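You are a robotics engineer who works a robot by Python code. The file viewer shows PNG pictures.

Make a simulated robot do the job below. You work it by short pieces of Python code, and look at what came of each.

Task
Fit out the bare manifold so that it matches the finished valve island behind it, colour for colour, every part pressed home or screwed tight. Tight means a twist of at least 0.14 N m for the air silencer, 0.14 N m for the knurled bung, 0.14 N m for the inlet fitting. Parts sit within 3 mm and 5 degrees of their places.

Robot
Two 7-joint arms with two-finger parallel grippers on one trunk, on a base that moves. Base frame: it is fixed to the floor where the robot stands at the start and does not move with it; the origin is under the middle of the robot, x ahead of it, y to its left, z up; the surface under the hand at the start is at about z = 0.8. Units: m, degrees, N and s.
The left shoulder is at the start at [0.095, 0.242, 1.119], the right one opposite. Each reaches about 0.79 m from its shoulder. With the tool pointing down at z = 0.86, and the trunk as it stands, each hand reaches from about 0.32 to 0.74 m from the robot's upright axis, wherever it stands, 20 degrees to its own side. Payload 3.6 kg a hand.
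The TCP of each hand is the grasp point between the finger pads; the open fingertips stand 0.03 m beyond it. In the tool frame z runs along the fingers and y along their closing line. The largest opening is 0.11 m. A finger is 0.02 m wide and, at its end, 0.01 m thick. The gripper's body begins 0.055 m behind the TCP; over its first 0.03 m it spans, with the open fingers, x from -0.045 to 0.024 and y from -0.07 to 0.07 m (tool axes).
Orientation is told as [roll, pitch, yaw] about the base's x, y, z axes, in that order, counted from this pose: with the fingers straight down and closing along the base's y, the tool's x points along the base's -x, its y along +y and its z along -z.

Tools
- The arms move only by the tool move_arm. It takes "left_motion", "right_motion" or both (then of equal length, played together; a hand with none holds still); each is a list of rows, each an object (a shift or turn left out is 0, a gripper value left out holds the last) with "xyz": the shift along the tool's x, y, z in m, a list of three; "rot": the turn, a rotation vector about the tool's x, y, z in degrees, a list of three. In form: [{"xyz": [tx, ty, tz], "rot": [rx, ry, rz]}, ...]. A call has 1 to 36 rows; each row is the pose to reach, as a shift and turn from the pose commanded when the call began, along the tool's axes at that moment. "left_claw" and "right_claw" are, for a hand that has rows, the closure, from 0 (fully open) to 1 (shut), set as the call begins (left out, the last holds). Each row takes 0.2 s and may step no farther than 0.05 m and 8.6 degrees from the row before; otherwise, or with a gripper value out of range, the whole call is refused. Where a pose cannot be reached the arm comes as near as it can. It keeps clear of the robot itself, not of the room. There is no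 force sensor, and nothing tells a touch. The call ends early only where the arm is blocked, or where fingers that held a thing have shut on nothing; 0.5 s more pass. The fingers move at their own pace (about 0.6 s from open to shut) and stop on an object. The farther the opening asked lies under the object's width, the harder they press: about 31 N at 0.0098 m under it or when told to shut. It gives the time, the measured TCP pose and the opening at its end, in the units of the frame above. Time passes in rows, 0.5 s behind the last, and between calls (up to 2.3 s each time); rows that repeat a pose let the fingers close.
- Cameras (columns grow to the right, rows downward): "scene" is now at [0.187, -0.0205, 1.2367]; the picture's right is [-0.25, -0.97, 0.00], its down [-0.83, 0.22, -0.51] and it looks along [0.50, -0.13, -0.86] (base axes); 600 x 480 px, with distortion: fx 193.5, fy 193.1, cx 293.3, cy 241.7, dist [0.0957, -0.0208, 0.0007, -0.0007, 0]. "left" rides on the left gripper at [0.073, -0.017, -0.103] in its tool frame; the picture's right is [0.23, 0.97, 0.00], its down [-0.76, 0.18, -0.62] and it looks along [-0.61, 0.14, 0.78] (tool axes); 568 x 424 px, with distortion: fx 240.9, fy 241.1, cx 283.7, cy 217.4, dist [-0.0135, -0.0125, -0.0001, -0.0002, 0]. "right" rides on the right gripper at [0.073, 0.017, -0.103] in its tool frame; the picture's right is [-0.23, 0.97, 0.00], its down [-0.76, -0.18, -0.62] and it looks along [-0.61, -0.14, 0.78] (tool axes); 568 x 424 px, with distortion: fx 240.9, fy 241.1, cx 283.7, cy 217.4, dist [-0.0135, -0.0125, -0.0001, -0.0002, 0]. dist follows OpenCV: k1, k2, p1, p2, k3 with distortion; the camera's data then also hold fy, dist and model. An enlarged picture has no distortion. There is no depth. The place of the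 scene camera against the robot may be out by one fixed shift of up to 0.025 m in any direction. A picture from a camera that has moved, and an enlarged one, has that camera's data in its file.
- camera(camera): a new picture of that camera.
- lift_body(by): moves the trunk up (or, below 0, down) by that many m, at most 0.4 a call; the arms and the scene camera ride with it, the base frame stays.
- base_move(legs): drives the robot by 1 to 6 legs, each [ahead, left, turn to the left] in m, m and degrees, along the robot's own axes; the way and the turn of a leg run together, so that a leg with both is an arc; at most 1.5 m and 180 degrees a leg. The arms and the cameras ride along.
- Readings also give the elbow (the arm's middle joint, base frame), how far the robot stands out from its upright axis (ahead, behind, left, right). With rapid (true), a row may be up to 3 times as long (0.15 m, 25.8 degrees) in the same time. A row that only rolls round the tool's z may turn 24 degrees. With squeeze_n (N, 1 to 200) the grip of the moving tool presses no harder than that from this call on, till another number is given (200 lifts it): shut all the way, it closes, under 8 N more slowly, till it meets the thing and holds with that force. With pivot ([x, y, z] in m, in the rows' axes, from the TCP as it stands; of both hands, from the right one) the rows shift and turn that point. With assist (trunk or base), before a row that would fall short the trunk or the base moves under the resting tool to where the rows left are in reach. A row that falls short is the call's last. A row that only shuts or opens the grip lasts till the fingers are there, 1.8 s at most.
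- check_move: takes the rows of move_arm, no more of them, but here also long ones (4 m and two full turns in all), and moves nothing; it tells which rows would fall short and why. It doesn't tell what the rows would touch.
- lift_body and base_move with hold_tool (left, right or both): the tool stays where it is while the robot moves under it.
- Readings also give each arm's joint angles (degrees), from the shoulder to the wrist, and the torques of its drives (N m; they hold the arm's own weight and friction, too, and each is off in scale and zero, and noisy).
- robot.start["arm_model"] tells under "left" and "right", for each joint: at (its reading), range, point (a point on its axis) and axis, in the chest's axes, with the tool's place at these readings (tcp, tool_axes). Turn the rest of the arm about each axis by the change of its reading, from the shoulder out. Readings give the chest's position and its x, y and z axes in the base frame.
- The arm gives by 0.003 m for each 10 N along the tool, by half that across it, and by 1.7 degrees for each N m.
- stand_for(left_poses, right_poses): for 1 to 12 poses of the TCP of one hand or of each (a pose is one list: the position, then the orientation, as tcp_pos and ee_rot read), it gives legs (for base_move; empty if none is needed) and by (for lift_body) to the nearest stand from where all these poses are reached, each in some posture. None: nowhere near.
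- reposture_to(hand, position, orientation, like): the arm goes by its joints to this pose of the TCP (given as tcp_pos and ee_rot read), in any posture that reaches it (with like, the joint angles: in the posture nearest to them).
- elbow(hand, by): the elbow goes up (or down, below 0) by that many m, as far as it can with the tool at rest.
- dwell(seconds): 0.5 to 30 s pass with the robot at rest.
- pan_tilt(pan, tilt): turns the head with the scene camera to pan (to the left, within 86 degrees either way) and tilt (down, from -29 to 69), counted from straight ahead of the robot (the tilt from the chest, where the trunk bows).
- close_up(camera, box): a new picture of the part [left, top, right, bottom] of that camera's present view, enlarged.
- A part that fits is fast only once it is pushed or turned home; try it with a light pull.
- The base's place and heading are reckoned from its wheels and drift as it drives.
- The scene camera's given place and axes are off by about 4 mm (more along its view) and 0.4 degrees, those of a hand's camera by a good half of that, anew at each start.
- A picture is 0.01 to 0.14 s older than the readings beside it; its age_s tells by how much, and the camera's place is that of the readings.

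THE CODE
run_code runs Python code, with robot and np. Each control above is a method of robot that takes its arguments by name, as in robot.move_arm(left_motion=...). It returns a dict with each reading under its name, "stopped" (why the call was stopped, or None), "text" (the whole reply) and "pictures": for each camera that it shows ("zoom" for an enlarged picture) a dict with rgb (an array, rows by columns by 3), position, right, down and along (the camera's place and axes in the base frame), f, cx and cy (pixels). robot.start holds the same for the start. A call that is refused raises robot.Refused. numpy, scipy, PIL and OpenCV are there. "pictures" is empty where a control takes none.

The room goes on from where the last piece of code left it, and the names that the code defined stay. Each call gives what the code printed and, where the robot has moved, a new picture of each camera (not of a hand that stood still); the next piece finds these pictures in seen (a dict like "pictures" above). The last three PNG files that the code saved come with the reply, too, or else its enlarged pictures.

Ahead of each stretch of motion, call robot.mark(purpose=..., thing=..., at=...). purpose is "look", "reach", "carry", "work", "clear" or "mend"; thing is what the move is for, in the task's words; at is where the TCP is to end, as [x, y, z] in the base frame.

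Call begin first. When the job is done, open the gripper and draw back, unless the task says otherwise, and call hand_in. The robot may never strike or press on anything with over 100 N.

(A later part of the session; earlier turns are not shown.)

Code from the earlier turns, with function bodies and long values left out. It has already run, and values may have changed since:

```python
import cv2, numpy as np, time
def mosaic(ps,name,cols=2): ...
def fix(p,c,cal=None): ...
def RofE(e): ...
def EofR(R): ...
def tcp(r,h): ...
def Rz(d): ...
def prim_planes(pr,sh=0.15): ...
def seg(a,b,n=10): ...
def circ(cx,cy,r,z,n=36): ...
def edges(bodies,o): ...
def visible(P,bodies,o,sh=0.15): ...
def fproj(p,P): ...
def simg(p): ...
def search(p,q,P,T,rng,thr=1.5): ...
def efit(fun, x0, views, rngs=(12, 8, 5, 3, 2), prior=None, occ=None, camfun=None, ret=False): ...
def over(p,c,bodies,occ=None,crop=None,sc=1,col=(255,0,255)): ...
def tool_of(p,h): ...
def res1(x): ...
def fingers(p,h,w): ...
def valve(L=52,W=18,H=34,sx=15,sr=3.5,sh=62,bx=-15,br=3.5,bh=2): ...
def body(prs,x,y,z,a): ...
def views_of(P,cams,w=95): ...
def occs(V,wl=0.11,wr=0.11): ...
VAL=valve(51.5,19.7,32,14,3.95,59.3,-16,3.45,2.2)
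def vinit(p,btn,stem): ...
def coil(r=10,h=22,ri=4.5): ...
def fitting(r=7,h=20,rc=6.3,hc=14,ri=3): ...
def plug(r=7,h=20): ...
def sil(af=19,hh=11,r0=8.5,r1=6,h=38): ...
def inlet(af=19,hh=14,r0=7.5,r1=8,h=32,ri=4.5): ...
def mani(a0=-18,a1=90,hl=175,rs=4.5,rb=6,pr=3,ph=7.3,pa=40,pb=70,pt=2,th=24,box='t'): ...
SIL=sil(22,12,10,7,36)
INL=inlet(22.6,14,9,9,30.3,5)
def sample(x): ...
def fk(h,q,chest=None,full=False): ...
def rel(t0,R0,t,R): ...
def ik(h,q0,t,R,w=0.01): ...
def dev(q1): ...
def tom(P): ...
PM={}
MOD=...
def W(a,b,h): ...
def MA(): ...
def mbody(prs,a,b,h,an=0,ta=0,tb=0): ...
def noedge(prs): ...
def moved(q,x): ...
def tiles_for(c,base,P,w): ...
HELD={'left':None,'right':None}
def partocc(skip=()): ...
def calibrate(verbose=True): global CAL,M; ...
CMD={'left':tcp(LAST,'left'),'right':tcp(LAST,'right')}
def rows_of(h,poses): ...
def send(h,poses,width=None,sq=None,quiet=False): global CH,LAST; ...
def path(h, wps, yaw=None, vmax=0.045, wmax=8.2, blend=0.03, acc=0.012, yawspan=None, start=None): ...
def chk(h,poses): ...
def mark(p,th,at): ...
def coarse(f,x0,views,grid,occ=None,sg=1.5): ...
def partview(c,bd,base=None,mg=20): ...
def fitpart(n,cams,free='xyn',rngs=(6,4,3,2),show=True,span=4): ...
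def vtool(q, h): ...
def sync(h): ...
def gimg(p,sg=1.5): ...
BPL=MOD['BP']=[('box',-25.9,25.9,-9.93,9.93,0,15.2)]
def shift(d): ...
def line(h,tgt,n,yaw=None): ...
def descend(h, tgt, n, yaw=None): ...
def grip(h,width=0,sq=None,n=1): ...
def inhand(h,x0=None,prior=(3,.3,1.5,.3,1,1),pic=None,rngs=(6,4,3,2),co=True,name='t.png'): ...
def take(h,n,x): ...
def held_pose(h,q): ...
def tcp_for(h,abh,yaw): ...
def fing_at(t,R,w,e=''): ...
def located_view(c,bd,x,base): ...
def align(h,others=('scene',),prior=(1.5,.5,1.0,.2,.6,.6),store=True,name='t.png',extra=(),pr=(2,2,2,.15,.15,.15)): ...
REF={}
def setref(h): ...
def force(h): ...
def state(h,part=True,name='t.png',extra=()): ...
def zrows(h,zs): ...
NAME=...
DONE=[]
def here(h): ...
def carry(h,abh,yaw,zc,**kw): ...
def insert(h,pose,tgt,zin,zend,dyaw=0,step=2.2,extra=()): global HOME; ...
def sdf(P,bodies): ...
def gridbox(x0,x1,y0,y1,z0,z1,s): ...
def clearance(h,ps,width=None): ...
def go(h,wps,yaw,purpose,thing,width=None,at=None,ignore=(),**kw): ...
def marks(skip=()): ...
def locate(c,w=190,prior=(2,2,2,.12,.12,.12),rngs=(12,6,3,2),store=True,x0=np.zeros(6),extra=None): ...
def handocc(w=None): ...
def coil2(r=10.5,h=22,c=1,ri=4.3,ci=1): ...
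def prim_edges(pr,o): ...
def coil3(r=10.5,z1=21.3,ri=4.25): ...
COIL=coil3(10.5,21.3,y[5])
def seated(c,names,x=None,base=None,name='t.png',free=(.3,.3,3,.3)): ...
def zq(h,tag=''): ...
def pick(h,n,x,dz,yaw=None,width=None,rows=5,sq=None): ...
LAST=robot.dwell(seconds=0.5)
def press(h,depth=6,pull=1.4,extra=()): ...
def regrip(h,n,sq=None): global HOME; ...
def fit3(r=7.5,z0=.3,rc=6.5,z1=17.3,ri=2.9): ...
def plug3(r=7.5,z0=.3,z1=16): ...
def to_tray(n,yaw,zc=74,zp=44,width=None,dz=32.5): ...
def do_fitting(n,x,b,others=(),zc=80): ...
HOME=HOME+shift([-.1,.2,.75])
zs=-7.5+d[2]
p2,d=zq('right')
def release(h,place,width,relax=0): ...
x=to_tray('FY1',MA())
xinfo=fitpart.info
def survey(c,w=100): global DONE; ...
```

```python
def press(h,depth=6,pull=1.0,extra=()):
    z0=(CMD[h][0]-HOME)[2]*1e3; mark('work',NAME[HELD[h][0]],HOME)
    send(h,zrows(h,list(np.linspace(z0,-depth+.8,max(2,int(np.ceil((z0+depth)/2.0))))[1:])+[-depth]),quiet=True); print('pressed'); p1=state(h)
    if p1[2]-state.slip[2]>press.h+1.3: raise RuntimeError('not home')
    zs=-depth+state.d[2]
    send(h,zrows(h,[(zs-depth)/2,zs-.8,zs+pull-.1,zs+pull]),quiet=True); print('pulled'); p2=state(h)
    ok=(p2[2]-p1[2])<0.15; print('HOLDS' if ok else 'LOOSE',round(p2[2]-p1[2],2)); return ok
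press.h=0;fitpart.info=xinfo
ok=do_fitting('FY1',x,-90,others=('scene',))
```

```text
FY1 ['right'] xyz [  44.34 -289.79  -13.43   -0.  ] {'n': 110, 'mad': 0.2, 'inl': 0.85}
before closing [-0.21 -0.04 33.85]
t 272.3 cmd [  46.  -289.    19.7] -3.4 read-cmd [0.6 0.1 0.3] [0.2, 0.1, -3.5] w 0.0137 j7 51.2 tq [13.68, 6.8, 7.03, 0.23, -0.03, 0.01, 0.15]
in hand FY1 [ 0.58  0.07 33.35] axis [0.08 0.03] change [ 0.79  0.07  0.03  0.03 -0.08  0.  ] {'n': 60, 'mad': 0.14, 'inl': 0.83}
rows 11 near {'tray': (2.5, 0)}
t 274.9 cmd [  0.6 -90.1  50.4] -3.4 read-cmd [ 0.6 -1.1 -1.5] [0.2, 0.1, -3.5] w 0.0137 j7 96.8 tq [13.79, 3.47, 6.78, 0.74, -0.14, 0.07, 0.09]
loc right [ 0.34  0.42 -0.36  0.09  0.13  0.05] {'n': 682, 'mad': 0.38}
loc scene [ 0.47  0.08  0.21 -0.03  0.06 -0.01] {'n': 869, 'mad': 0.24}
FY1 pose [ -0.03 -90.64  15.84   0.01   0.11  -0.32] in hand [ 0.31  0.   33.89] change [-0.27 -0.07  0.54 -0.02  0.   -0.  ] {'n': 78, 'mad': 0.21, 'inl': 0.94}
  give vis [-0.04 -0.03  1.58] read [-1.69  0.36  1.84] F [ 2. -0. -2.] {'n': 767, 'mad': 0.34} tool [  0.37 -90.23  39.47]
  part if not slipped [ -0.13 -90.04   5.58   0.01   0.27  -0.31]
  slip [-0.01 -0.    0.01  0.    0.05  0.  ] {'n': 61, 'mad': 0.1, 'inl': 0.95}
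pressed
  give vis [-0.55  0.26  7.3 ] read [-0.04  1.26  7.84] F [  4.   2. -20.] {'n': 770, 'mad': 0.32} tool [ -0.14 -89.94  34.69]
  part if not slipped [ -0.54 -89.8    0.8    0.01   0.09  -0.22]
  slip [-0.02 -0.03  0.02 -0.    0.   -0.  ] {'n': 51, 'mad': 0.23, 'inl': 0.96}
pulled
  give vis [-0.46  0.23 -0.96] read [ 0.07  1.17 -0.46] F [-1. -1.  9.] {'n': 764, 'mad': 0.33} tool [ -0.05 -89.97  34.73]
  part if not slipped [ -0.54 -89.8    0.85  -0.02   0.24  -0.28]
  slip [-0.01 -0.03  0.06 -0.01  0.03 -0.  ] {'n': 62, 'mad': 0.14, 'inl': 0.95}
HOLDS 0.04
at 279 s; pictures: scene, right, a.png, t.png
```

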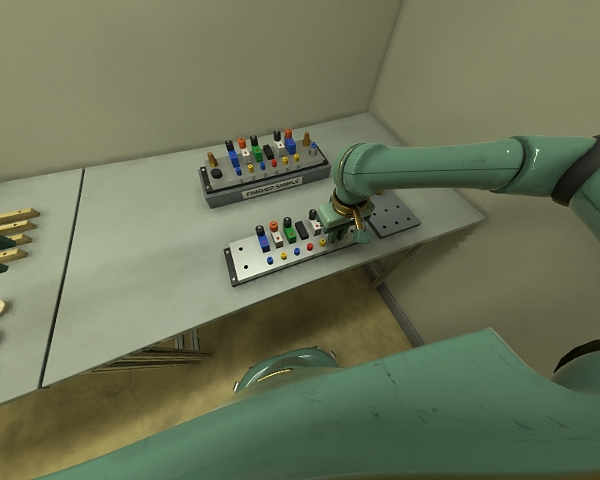

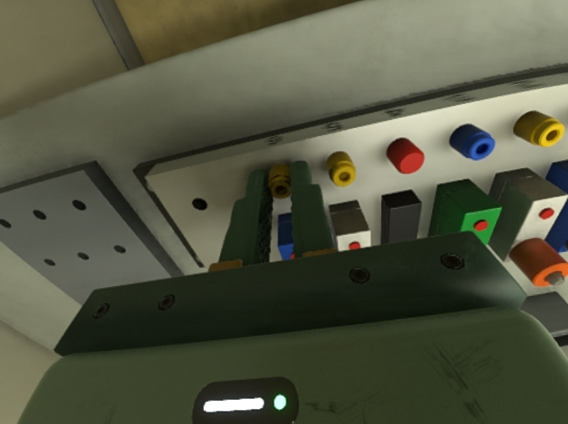

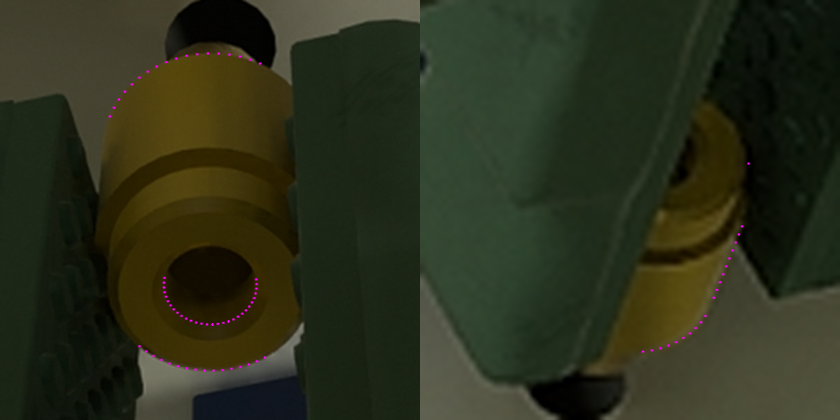

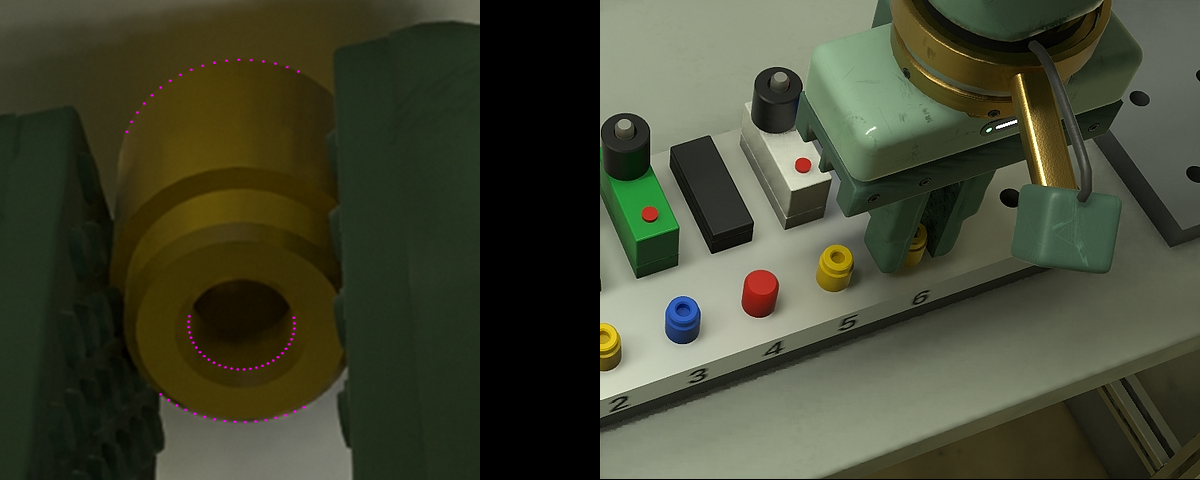

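```python
release('right',[0,-90,0,0],26,relax=1.2)
calibrate(False)
TH=[('cyl',0,0,5,5,-11,0,'')]
SIL=sil(22,12,10,7,36)+TH;INL=inlet(22.6,14,9,9,30.3,5)+TH;BUNG=[('cyl',0,0,14.1,14.1,4,16,'s'),('arc',14.1,4,-1,80),('arc',14.1,16,1,95)]+TH
MOD.update(sil1=SIL,sil2=SIL,inlet=INL,bung=BUNG)
x=to_tray('sil1',MA()+180,zc=92,zp=60)
p=partview('right',mbody(SIL,*x));f=lambda y:[mbody(sil(*y[4:]),*y[:4])]
y,info=efit(f,[*x,22,12,10,7,36],[('right',p)],occ=handocc(),prior=[3,3,3,3,.01,1,1,1,1],rngs=(4,3,2));print(y,info)
```

```text
M [ 0.3625 -0.1848  0.8312 -0.059 ] -3.3788696262719835 [0.0002 0.0002 0.0013 0.0009] finger [0.0096 0.0556 0.0281]
rows 26 near {'FY1': (5.0, 0), 'FY3': (6.1, 0), 'manifold': (6.8, 0), 'sil1': (8.4, 25)}
t 285.2 cmd [ 116. -250.   60.] 176.6 read-cmd [1.2 1.7 1.5] [-0.1, 0.3, 176.7] w 0.0254 j7 -118.6 tq [16.49, 6.56, 7.01, 1.0, -0.17, 0.11, 0.16]
sil1 ['right'] xyzn [ 114.28 -250.05  -14.98   -0.24] {'n': 127, 'mad': 0.19, 'inl': 0.9}
[ 115.2654 -250.5362   61.3374]
[ 113.8486 -249.9746  -16.3363   -0.0935   21.9998   12.1584   10.1323    7.0857   36.4581] {'n': 128, 'mad': 0.1, 'inl': 0.99}
at 285 s; pictures: scene, right, t.png
```

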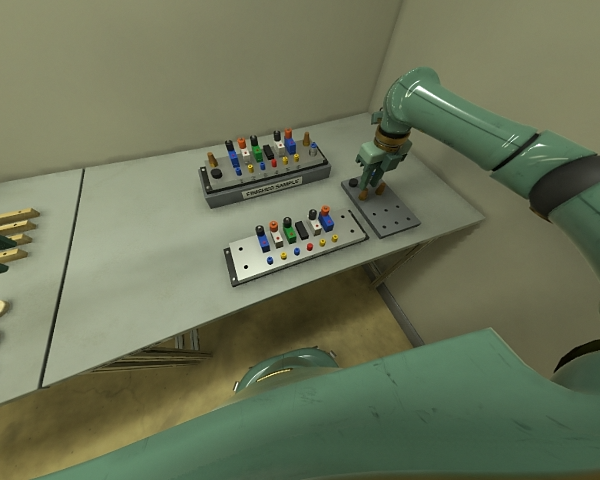

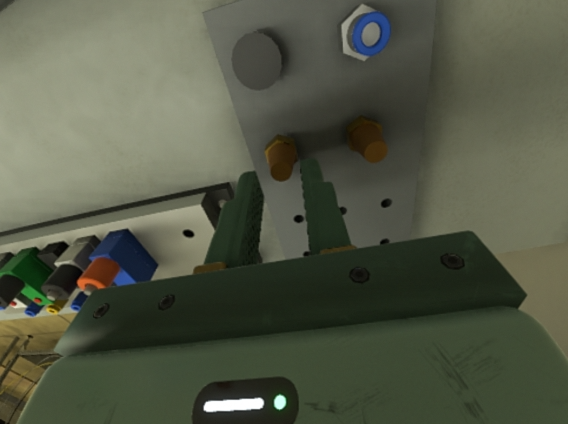

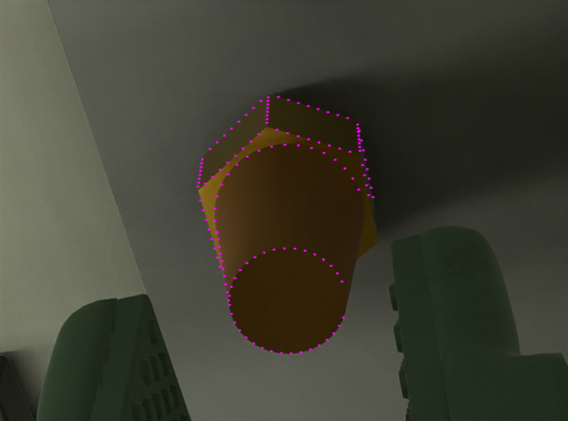

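```python
SIL=sil(21.68,12,10,7,36)+TH;INL=inlet(22.55,14,9,9,30.3,5)+TH;MOD.update(sil1=SIL,sil2=SIL,inlet=INL)
x=fitpart('sil1',['right'],'xyzn',show=False)
pick('right','sil1',x,32.3,width=36,rows=6,sq=12)
print(chk('right',[(W(116,-250,70),176.6),(W(63,-150,55),240)]+[(W(63,-150,36),y) for y in(240,180,120,60,0,-60,-90)]))
carry('right',(63,-150,18),240,78,ignore=('tray',))
pose=align('right',('scene',),prior=(1.5,.5,.6,.2,.6,1))
print(LAST['text'])
```

```text
sil1 ['right'] xyzn [ 114.8  -250.23  -14.07   -0.12] {'n': 130, 'mad': 0.1, 'inl': 1.0}
sil1 ['right'] xyzn [ 115.24 -249.69  -14.41   -0.08] {'n': 164, 'mad': 0.11, 'inl': 0.95}
before closing [ 0.32  0.44 31.74]
t 287.8 cmd [ 115.5 -249.7   16.9] 176.6 read-cmd [-0.1  0.2  0.7] [-0.1, 0.2, 176.7] w 0.024 j7 -123.1 tq [17.2, 8.11, 6.68, 1.27, -0.08, 0.0, 0.11]
in hand sil1 [ 0.21 -0.18 31.97] axis [ 0.03 -0.1 ] change [-0.11 -0.18 -0.05 -0.1  -0.03  0.15] {'n': 110, 'mad': 0.11, 'inl': 0.97}
every row is in reach
rows 12 near {'tray': (0.9, 0)}
t 290.5 cmd [  63.1 -150.3   50. ] 240.0 read-cmd [ 0.6  1.4 -0. ] [0.2, -0.1, -119.8] w 0.024 j7 -157.6 tq [15.14, 6.33, 7.19, 1.41, -0.16, 0.1, 0.13]
loc right [ 0.85 -0.18  0.58  0.06  0.02  0.03] {'n': 634, 'mad': 0.41}
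loc scene [ 0.25  0.12  0.39 -0.02  0.05 -0.01] {'n': 1194, 'mad': 0.26}
sil1 pose [  63.84 -148.95   19.96   63.42   -0.11    0.29] in hand [ 0.38 -0.17 31.49] change [ 0.17  0.01 -0.48  0.03 -0.21  0.16] {'n': 143, 'mad': 0.13, 'inl': 0.97}
t: 290.5
left_tcp_pos: [0.481, 0.2883, 0.9997]
left_ee_rot: [0.0, 0.1, -93.3]
left_width: 0.0355
left_joint angles: [78.1, 72.8, -61.2, 115.9, 131.9, -125.0, 1.7]
left_joint torques: [9.78, 3.37, 7.83, 1.39, -0.16, 0.01, 0.02]
left_elbow: [0.2799, 0.4889, 1.1402]
right_tcp_pos: [0.4173, -0.3371, 0.8812]
right_ee_rot: [0.2, -0.1, -119.8]
right_width: 0.024
right_joint angles: [58.0, 47.8, -53.8, 107.4, 109.2, -124.9, -157.6]
right_joint torques: [15.14, 6.33, 7.19, 1.41, -0.16, 0.1, 0.13]
right_elbow: [0.1768, -0.4993, 1.0339]
right joints allow a turn about the tool's z of: [340.0, -30.0]
trunk travel left (down, up): [-0.286, 0.477]
robot x, y, heading: [-0.0001, -0.0032, -9.8]
stands out: [0.534, 0.295, 0.604, 0.534]
chest position: [0.0593, -0.0104, 1.1717]
chest axes: [[0.9724, -0.1685, -0.1614], [0.1707, 0.9853, -0.0001], [0.159, -0.0275, 0.9869]]
head pan, tilt: [-14.5, 59.0]
at 291 s; pictures: scene, right, t.png
```

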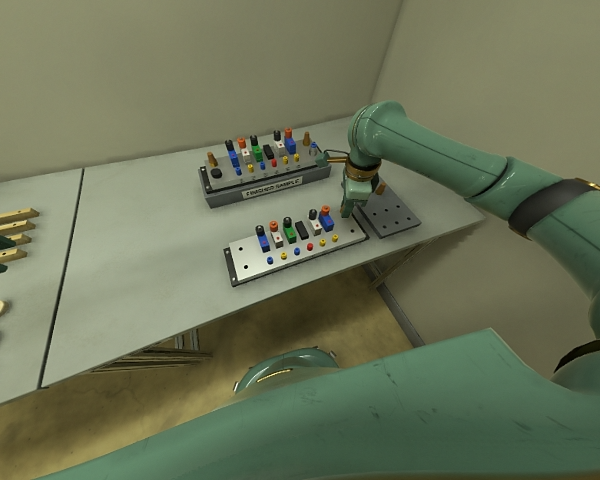

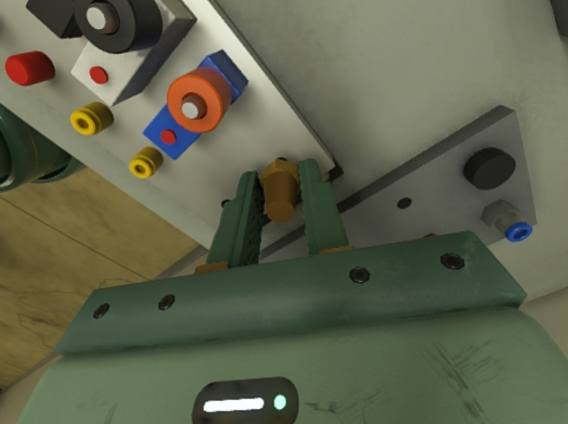

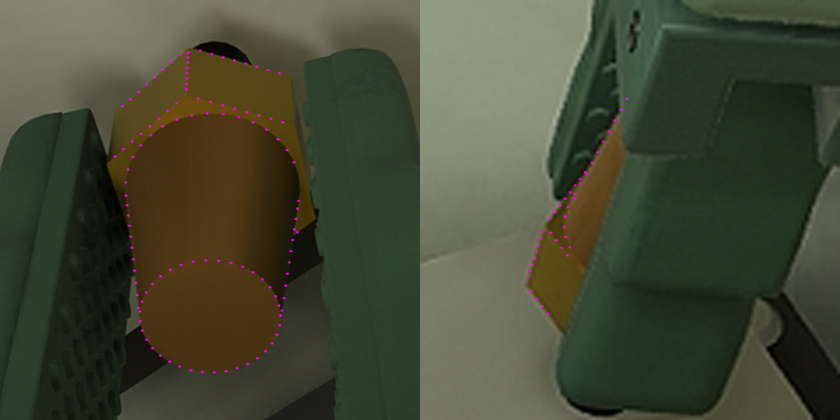

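```python
p=insert('right',pose,(63,-150,0),14,8,0,step=2.0);d=state.d
z=8
while d[2]<1.0 and z>0:
    z-=2;send('right',zrows('right',[z]),quiet=True);p,d=zq('right')
state('right')
```

```text
give vis [-0.69 -0.38 -0.07] read [-0.57 -0.53  0.56] F [-0. -0. -0.] {'n': 529, 'mad': 0.42} tool [  62.22 -150.78   39.42]
  part if not slipped [  62.37 -150.39    7.93   63.29   -0.2     0.3 ]
  slip [ 0.01  0.02 -0.    0.04 -0.03 -0.03] {'n': 112, 'mad': 0.1, 'inl': 0.97}
 t 292.6 cmd 6.0 part [  62.48 -150.36    6.27] give [-0.62 -0.33  0.27] F [-2.7 -0.4 -1. ] age 0.028
 t 293.0 cmd 4.0 part [  62.86 -150.44    4.52] give [-0.23 -0.42  0.52] F [-2.9  0.5 -1.2] age 0.044
 t 293.4 cmd 2.0 part [  62.86 -150.44    4.52] give [-0.27 -0.41  2.52] F [-1.5  1.4 -8.5] age 0.044
  give vis [-0.27 -0.41  2.52] read [-1.14 -1.07  3.16] F [-1.  1. -9.] {'n': 504, 'mad': 0.44} tool [  62.63 -150.81   36.01]
  part if not slipped [  62.86 -150.44    4.52   63.22   -0.34    0.35]
  slip [0.19 0.02 0.55 0.14 0.23 0.34] {'n': 127, 'mad': 0.24, 'inl': 0.87}
at 293 s; pictures: scene, right, t.png
```

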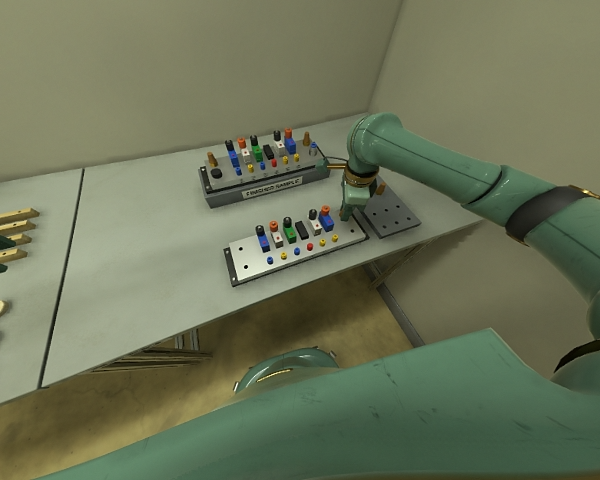

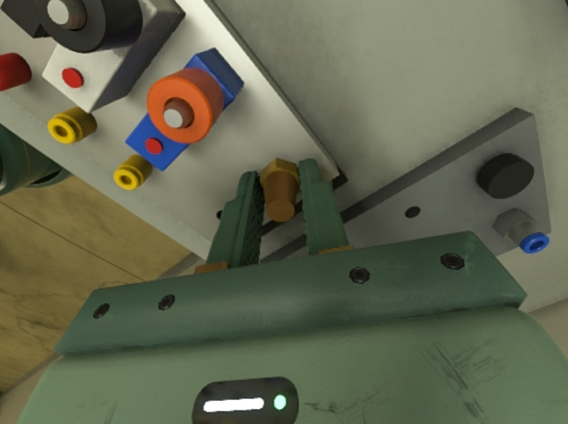

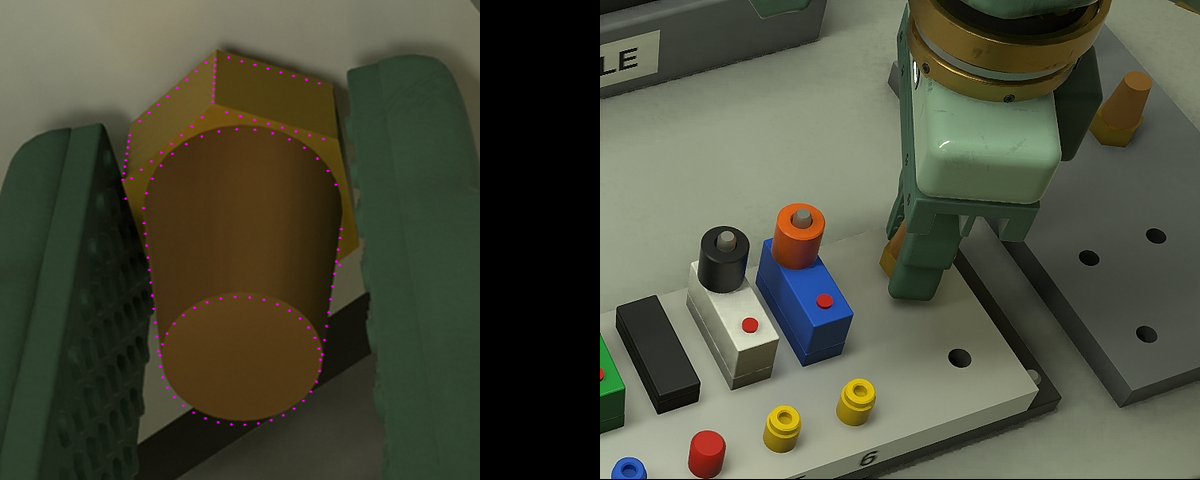

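```python
def turn(h,deg,dz=0,step=15,ease=True):
    t0,y0=CMD[h]; n=max(1,int(np.ceil(abs(deg)/step))); 
    wts=np.ones(n)
    if ease and n>=4: wts=np.r_[.4,.8,np.ones(n-2),.8,.4]
    u=np.cumsum(wts)/wts.sum()
    return [(t0+[0,0,dz*k/1e3],y0+deg*k) for k in u]
def sstate(h='right',n=None,name='t.png'):
    n=n or HELD[h][0]; x,info,tl,base=locate(h,store=False,rngs=(16,10,6,3,2),prior=(2,2,2,.2,.2,.2)); q=moved(fix(base,h),x); t,R=vtool(q,h)
    ty=np.degrees(np.arctan2(-R[1,0],-R[0,0]))-MA(); a,b=SCR['ab']; tz=tom(t)[2]
    f=lambda y:[mbody(MOD[n],*y)]; oc=fing_at(t,R,LAST[h+'_width'])+partocc([n]); y0=np.array([a,b,tz-SCR['dz'],ty+SCR['rel']]); p=located_view(h,f(y0)[0],x,base)
    if n!='bung':
        best=None
        for da in(0,-6,6,-12,12,-18,18,-24,24,30):
            y,inf=efit(f,y0+[0,0,0,da],[(None,p)],occ=oc,prior=(.1,.1,3,10),rngs=(8,5,3,2)); s=inf['n']*inf['inl']
            if best is None or s>best[0]: best=(s,y,inf)
            if da==0 and inf['inl']>.93 and inf['n']>105: break
        _,y,inf=best
    else: y,inf=efit(f,y0,[(None,p)],occ=oc,prior=(.1,.1,3,.01),rngs=(8,5,3,2))
    rel=y[3]-ty; print('t',LAST['t'],'yaw cmd',round(CMD[h][1]-MA(),1),'tool yaw',round(ty,1),'tool',tom(t).round(2),'give',(tom(t)-tom(CMD[h][0])-REF[h]['off']).round(2),'| part',y.round(2),'slip',round(rel-SCR['rel'],1),inf,'| j7',LAST[h+'_joint angles'][6],'tq7',LAST[h+'_joint torques'][6],'F',force(h).round(0),'w',LAST[h+'_width'],info)
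    SCR['rel']=rel; SCR['dz']=tz-y[2]; SCR['y']=y; SCR['tool']=tom(t)
    if name: mosaic([over(p,None,f(y),occ=oc,crop=480),partview('scene',f(y)[0])],name)
    return y
SCR=dict(ab=(63,-150),dz=32,rel=0)
sstate()
mark('work','air silencer',HOME)
CMD['right']=(CMD['right'][0],CMD['right'][1])
try: send('right',turn('right',-120,dz=0.3),quiet=True)
except robot.Refused as e: print(e); send('right',turn('right',-120),quiet=True)
sstate()
```

```text
t 293.4 yaw cmd 243.4 tool yaw -116.5 tool [  62.63 -150.81   36.01] give [-0.27 -0.41  2.52] | part [  63.02 -150.08    4.34 -117.77] slip -1.3 {'n': 128, 'mad': 0.13, 'inl': 0.97} | j7 -159.8 tq7 0.1 F [-1.  1. -9.] w 0.0242 {'n': 505, 'mad': 0.44}
t 295.8 yaw cmd 123.4 tool yaw 123.6 tool [  62.07 -149.46   34.72] give [-0.83  0.93  0.93] | part [  62.76 -149.84    3.16  122.72] slip 0.4 {'n': 111, 'mad': 0.16, 'inl': 0.99} | j7 -42.4 tq7 0.18 F [-2. -3. -4.] w 0.0242 {'n': 62, 'mad': 0.16}
at 296 s; pictures: scene, right, t.png
```

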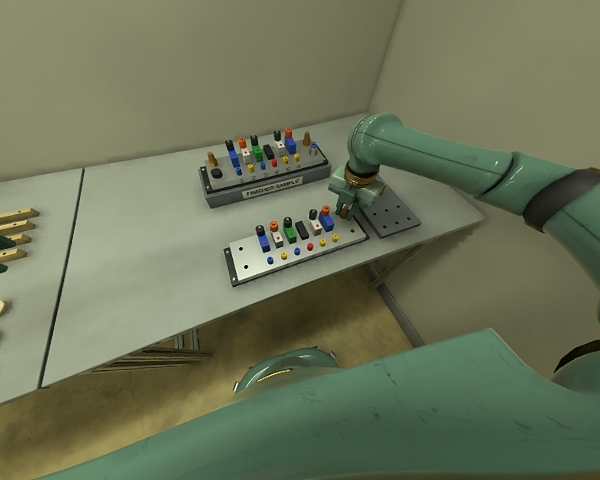

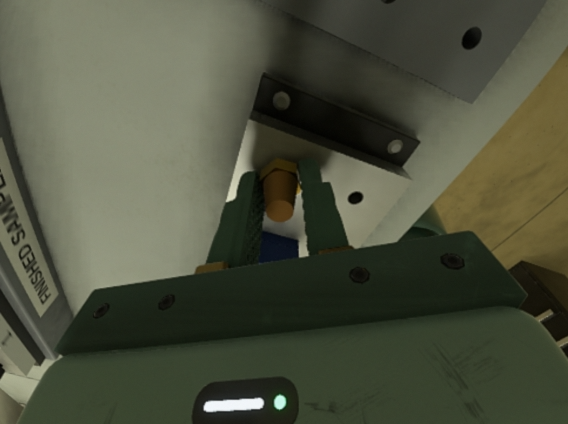

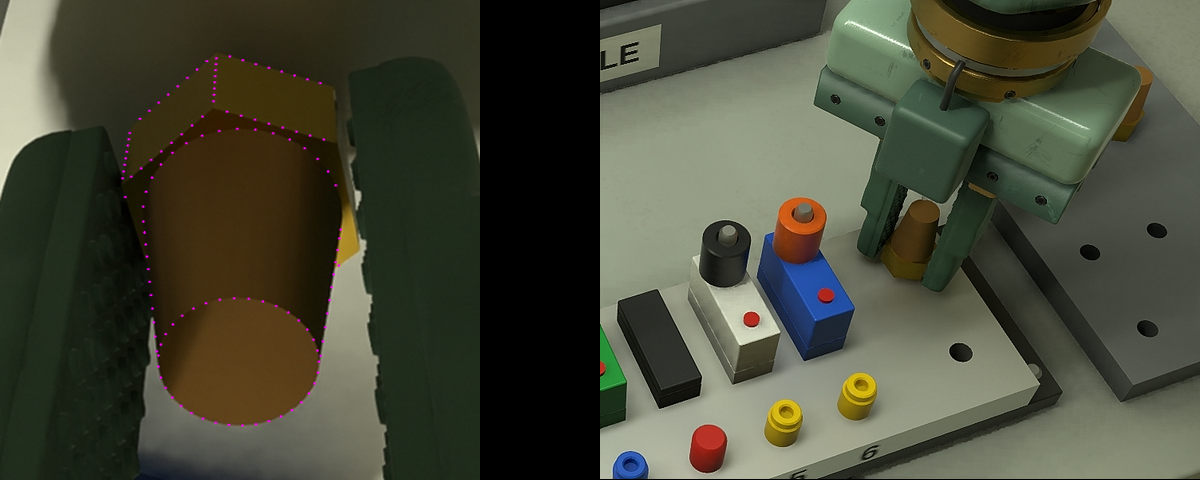

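```python
def turn(h,deg,zt=None,step=20,ease=True,off=None,dz=0):
    # turn about the screw axis; zt = tool height to end at (in the manifold's frame)
    t0,y0=CMD[h]; n=max(1,int(np.ceil(abs(deg)/step))); wts=np.ones(n)
    if ease and n>=4: wts=np.r_[.4,.8,np.ones(n-2),.8,.4]
    u=np.cumsum(wts)/wts.sum(); off=np.r_[SCR.get('off',np.zeros(2)) if off is None else off,0]/1e3
    c0=tom(t0+RofE([0,0,y0])@off); c1=np.array([*SCR['ab'],zt if zt is not None else 0])-REF[h]['off']
    if zt is None: c1[2]=c0[2]+dz
    return [(W(*(c0+(c1-c0)*np.array([min(1,2*k),min(1,2*k),k])))-RofE([0,0,y0+deg*k])@off,y0+deg*k) for k in u]
SCR['off']=np.array([.55,-.1])
try: send('right',turn('right',-210,zt=34.85-1.75-.6),quiet=True)
except robot.Refused as e: print(e)
sstate()
```

```text
t 298.8 yaw cmd -86.6 tool yaw -86.4 tool [  62.93 -150.81   34.43] give [-0.2  -0.27  1.93] | part [  62.98 -150.1     3.46  -86.52] slip 0.7 {'n': 120, 'mad': 0.12, 'inl': 0.96} | j7 164.9 tq7 0.12 F [-4.  1. -5.] w 0.0242 {'n': 372, 'mad': 0.5}
at 299 s; pictures: scene, right, t.png
```

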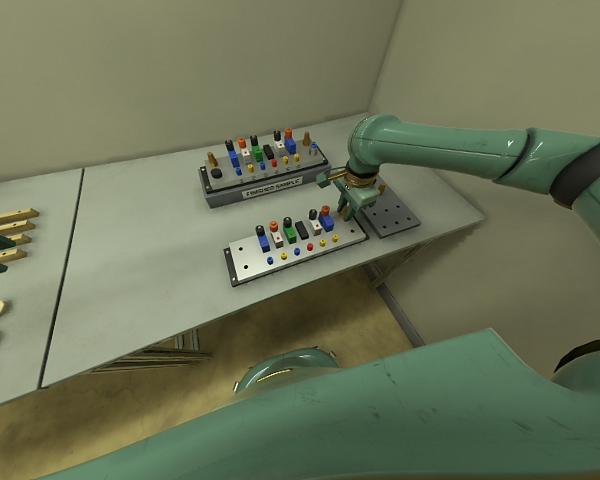

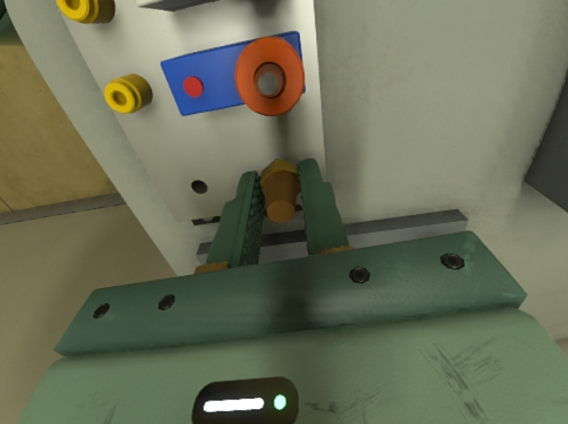

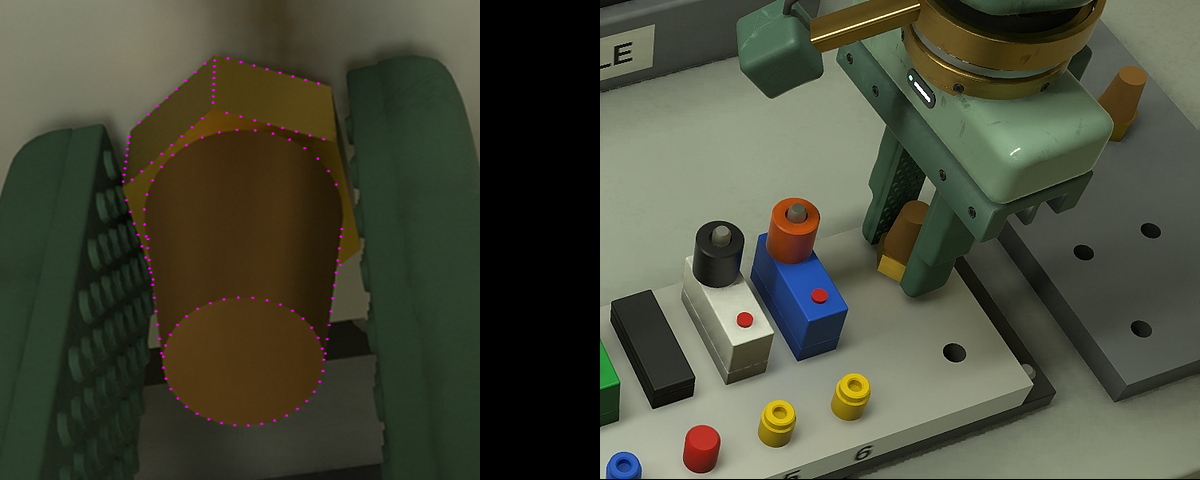

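```python
def unwind(h,deg,ztool,width=33):
    ps=turn(h,deg,zt=ztool,step=23,off=np.zeros(2))
    send(h,[(CMD[h][0]+[0,0,(ps[-1][0][2]-CMD[h][0][2])*.5],CMD[h][1])],width=width,quiet=True)
    if LAST[h+'_width']*1e3<width-3: send(h,[CMD[h]],width=width,quiet=True)
    send(h,turn(h,deg,zt=ztool,step=23,off=np.zeros(2)),quiet=True)
def scenez(n,an=0):
    xs,info,_,bs=locate('scene',w=120,rngs=(6,3,2),store=False); y0=np.array([*SCR['ab'],SCR['y'][2],SCR['y'][3]]); f=lambda y:[mbody(MOD[n],*y)]
    p=located_view('scene',f(y0)[0],xs,bs); t,R=tcp(LAST,'right'); oc=fing_at(t,R,LAST['right_width'])+partocc([n])
    y,inf=efit(f,y0,[(None,p)],occ=oc,prior=(.05,.05,3,5),rngs=(5,3,2)); print('   scene',y.round(2),inf); return y
mark('work','air silencer',HOME)
unwind('right',300,3.46+32.3);SCR['dz']=32.3;SCR['off']=np.zeros(2)
y=sstate();scenez('sil1')
```

```text
t 303.0 yaw cmd 213.4 tool yaw -146.4 tool [  62.23 -151.1    35.07] give [-0.77 -1.1  -0.69] | part [  63.12 -150.24    3.45 -146.63] slip -0.1 {'n': 159, 'mad': 0.14, 'inl': 0.97} | j7 -130.7 tq7 0.13 F [-1.  0. -1.] w 0.0331 {'n': 648, 'mad': 0.37}
   scene [  63.   -150.      2.8  -146.44] {'n': 4, 'mad': 0.08, 'inl': 1.0}
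at 303 s; pictures: scene, right, t.png
```

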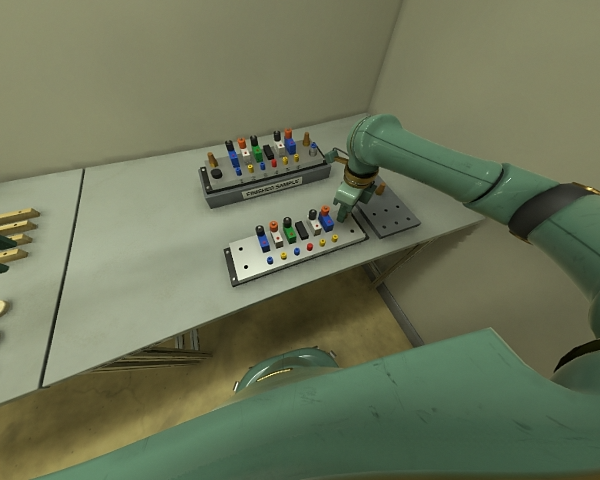

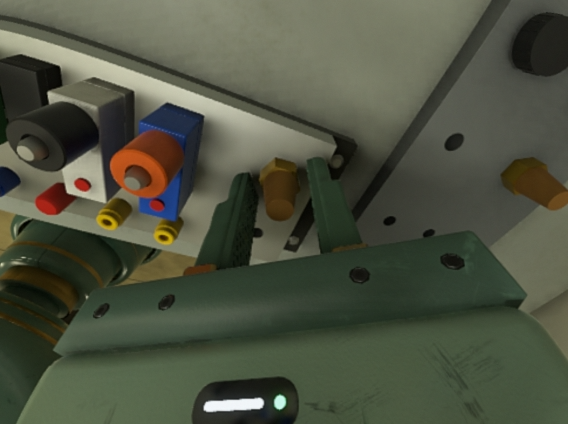

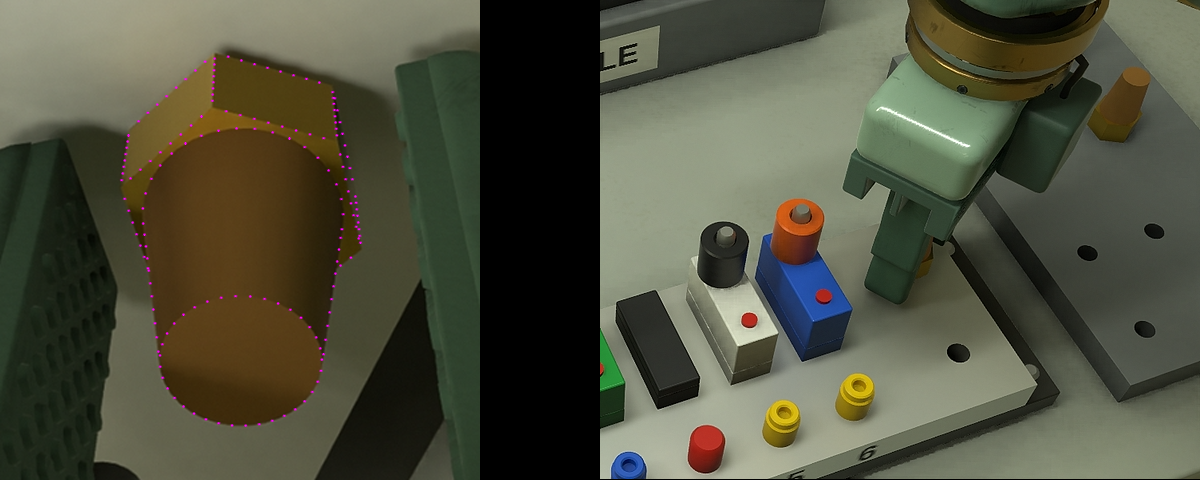

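```python
def regrasp(h,dyaw=0,sq=12,dz=32.3):
    y=SCR['y']; REF[h]['off']=REF[h]['off']+0.7*(SCR['tool']-tom(CMD[h][0])-REF[h]['off'])
    send(h,[(W(*(np.array([*SCR['ab'],y[2]+dz])-REF[h]['off'])),CMD[h][1]+dyaw)],width=0,sq=sq,quiet=True); SCR['dz']=dz; SCR['rel']-=dyaw
regrasp('right')
send('right',turn('right',-300,dz=-1.1,step=22),quiet=True)
y=sstate();scenez('sil1')
```

```text
t 307.4 yaw cmd -86.6 tool yaw -86.6 tool [  63.1  -150.48   34.7 ] give [ 0.1  -0.48  0.05] | part [  63.04 -150.03    2.45  -86.4 ] slip 0.5 {'n': 114, 'mad': 0.11, 'inl': 0.96} | j7 165.2 tq7 0.14 F [-0.  1.  1.] w 0.024 {'n': 412, 'mad': 0.45}
   scene [  63.   -150.01    2.48  -85.93] {'n': 83, 'mad': 0.14, 'inl': 0.89}
at 307 s; pictures: scene, right, t.png
```

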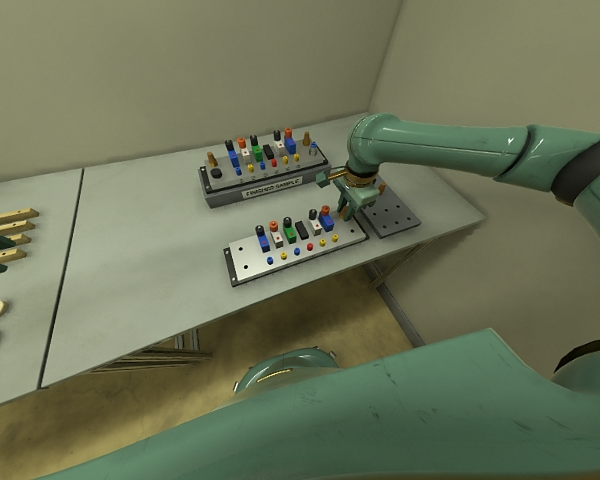

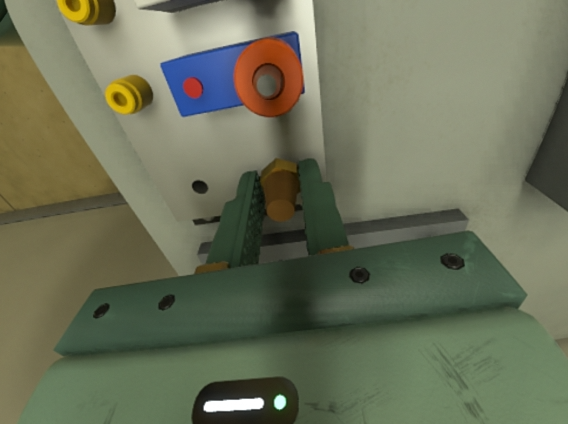

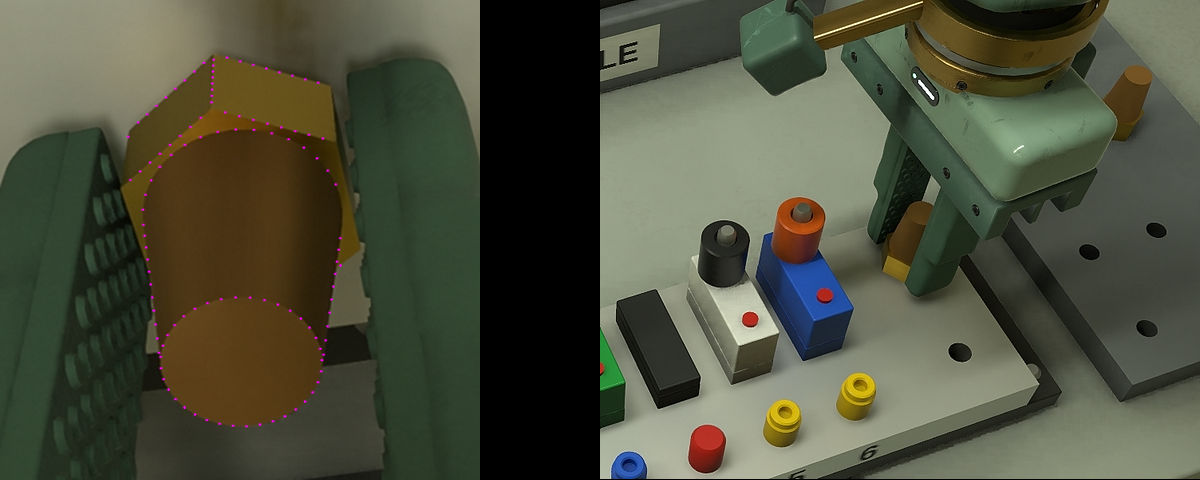

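```python
PITCH=1.2
def stroke(deg=300,back=300,sq=12,width=33,step=22):
    n=HELD['right'][0]; mark('work',NAME[n],HOME)
    unwind('right',back+(0 if n=='bung' else (SCR['rel']+30)%60-30),SCR['y'][2]+SCR.get('g',32.3),width); SCR['rel']=0; SCR['dz']=SCR.get('g',32.3); SCR['off']=np.zeros(2); sstate(name=None)
    regrasp('right',sq=sq,dz=SCR.get('g',32.3))
    send('right',turn('right',-deg,dz=-deg/360*PITCH-.15,step=step),quiet=True); y=sstate(); scenez(n); return y
y=stroke();
if y[2]>1.3 and abs(SCR['rel'])<3: y=stroke(240)
```

```text
t 311.6 yaw cmd 213.6 tool yaw -146.4 tool [  63.3  -150.62   36.04] give [ 0.3  -0.62  1.29] | part [  63.06 -150.22    2.56 -146.65] slip -0.2 {'n': 158, 'mad': 0.08, 'inl': 0.96} | j7 -130.4 tq7 0.16 F [-0. -0. -2.] w 0.0329 {'n': 662, 'mad': 0.38}
t 315.9 yaw cmd -86.4 tool yaw -86.7 tool [  63.07 -149.96   33.5 ] give [ 0.07  0.04 -0.21] | part [  63.01 -150.02    1.5   -86.37] slip 0.5 {'n': 128, 'mad': 0.11, 'inl': 0.98} | j7 165.5 tq7 0.12 F [ 0.  3. -6.] w 0.0244 {'n': 413, 'mad': 0.45}
   scene [  62.99 -150.01    1.61  -85.87] {'n': 77, 'mad': 0.11, 'inl': 0.94}
t 320.3 yaw cmd 213.8 tool yaw -146.0 tool [  63.17 -149.65   33.94] give [0.17 0.35 0.14] | part [  63.07 -150.22    1.75 -146.87] slip -0.9 {'n': 161, 'mad': 0.12, 'inl': 0.94} | j7 -131.0 tq7 0.14 F [-1. -0. -0.] w 0.0326 {'n': 469, 'mad': 0.42}
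t 324.2 yaw cmd -26.2 tool yaw -26.5 tool [  63.39 -150.14   32.45] give [ 0.39 -0.14 -0.65] | part [  63.01 -150.13    0.76  -27.03] slip 0.4 {'n': 112, 'mad': 0.15, 'inl': 0.98} | j7 105.6 tq7 0.13 F [-4.  1.  2.] w 0.0239 {'n': 473, 'mad': 0.48}
   scene [  62.97 -150.03    0.96  -26.29] {'n': 102, 'mad': 0.21, 'inl': 0.86}
at 324 s; pictures: scene, right, t.png
```

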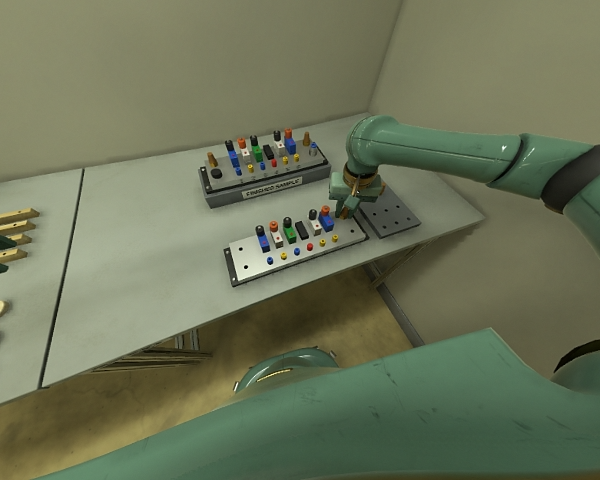

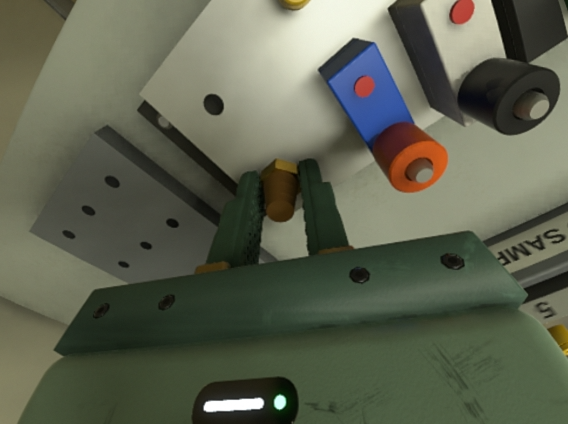

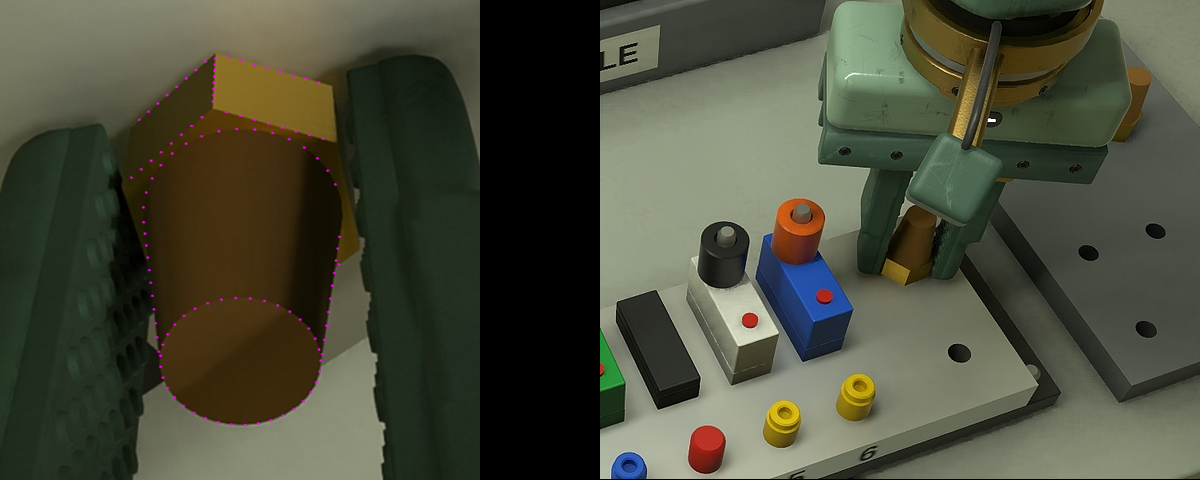

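```python
PITCH=1.05
send('right',turn('right',-60,dz=-.3,step=20),quiet=True);y=sstate();scenez('sil1')
y=stroke(120)
k=0
while LAST['right_joint torques'][6]<0.23 and abs(SCR['rel'])<3 and k<9:
    send('right',turn('right',-20,dz=-.06,step=10),quiet=True);y=sstate();k+=1
scenez('sil1')
```

```text
t 325.3 yaw cmd -86.2 tool yaw -86.3 tool [  63.06 -150.56   32.  ] give [ 0.06 -0.56 -0.8 ] | part [  63.04 -150.03    0.73  -86.09] slip 0.7 {'n': 111, 'mad': 0.12, 'inl': 0.95} | j7 164.6 tq7 0.08 F [ 0.  1. -2.] w 0.0239 {'n': 401, 'mad': 0.46}
   scene [  63.   -150.      0.84  -85.78] {'n': 76, 'mad': 0.1, 'inl': 0.91}
t 329.5 yaw cmd 214.0 tool yaw -145.6 tool [  62.51 -149.6    31.54] give [-0.49  0.4  -1.49] | part [  63.08 -150.22    0.88 -146.45] slip -0.8 {'n': 160, 'mad': 0.1, 'inl': 0.96} | j7 -131.6 tq7 0.14 F [-0.  0. -1.] w 0.033 {'n': 629, 'mad': 0.38}
t 332.6 yaw cmd 94.0 tool yaw 94.0 tool [  62.79 -150.52   32.75] give [-0.21 -0.52  0.08] | part [  62.95 -149.94    0.16   93.53] slip 0.3 {'n': 109, 'mad': 0.13, 'inl': 0.97} | j7 -13.2 tq7 0.17 F [-4.  1. -2.] w 0.024 {'n': 78, 'mad': 0.1}
   scene [  62.99 -150.01    0.58   94.27] {'n': 63, 'mad': 0.12, 'inl': 0.94}
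t 333.4 yaw cmd 74.0 tool yaw 73.9 tool [  62.58 -150.48   32.74] give [-0.42 -0.48  0.12] | part [  62.97 -149.99    0.15   73.87] slip 0.4 {'n': 114, 'mad': 0.09, 'inl': 0.98} | j7 6.5 tq7 0.18 F [-3.  2. -3.] w 0.024 {'n': 166, 'mad': 0.21}
t 334.3 yaw cmd 54.0 tool yaw 53.8 tool [  62.36 -150.4    32.63] give [-0.64 -0.4   0.07] | part [  63.   -149.96   -0.02   53.83] slip 0.1 {'n': 112, 'mad': 0.09, 'inl': 0.98} | j7 26.2 tq7 0.18 F [-2.  2. -3.] w 0.024 {'n': 366, 'mad': 0.34}
t 335.1 yaw cmd 34.0 tool yaw 33.9 tool [  62.36 -150.11   32.63] give [-0.64 -0.11  0.13] | part [  63.02 -149.95    0.08   33.86] slip -0.1 {'n': 103, 'mad': 0.11, 'inl': 0.98} | j7 46.4 tq7 0.13 F [-3.  2. -2.] w 0.024 {'n': 624, 'mad': 0.44}
t 335.9 yaw cmd 14.0 tool yaw 14.3 tool [  62.62 -149.81   32.5 ] give [-0.38  0.19  0.06] | part [  63.06 -149.99   -0.05   17.67] slip 3.4 {'n': 118, 'mad': 0.1, 'inl': 0.97} | j7 65.7 tq7 0.19 F [ 0.  0. -2.] w 0.0242 {'n': 569, 'mad': 0.41}
   scene [  62.98 -150.02    0.21   18.87] {'n': 64, 'mad': 0.26, 'inl': 0.89}
at 336 s; pictures: scene, right, t.png
```

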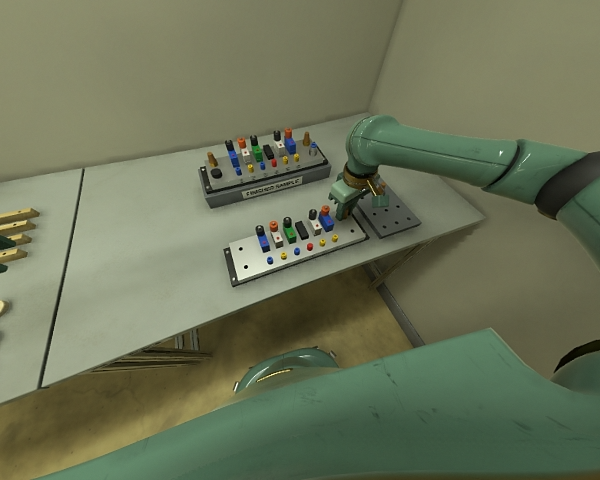

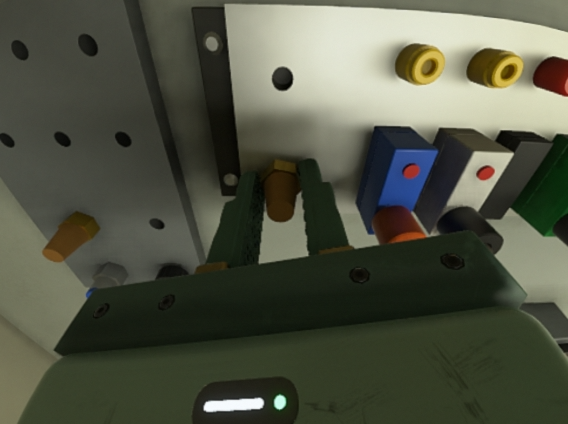

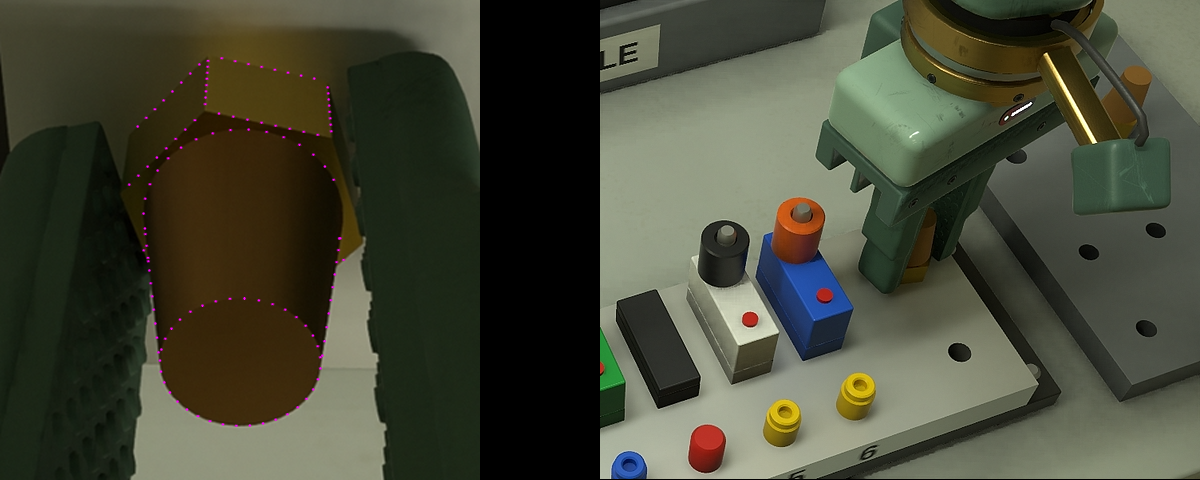

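```python
for k in range(3):
    r0=SCR['rel'];send('right',turn('right',-6,step=6),quiet=True);y=sstate()
    if LAST['right_joint torques'][6]>0.40 or SCR['rel']-r0>4.5: break
```

```text
t 336.4 yaw cmd 8.0 tool yaw 8.4 tool [  62.55 -149.95   32.49] give [-0.45  0.05  0.05] | part [  63.04 -150.01    0.02   15.52] slip 3.7 {'n': 118, 'mad': 0.18, 'inl': 0.96} | j7 71.4 tq7 0.22 F [-2.  1. -2.] w 0.0242 {'n': 447, 'mad': 0.42}
t 336.9 yaw cmd 2.0 tool yaw 2.5 tool [  62.77 -149.89   32.48] give [-0.23  0.11  0.05] | part [  62.98 -150.13    0.14   14.31] slip 4.7 {'n': 122, 'mad': 0.13, 'inl': 0.98} | j7 77.3 tq7 0.23 F [-1.  1. -2.] w 0.0242 {'n': 501, 'mad': 0.49}
at 337 s; pictures: scene, right, t.png
```

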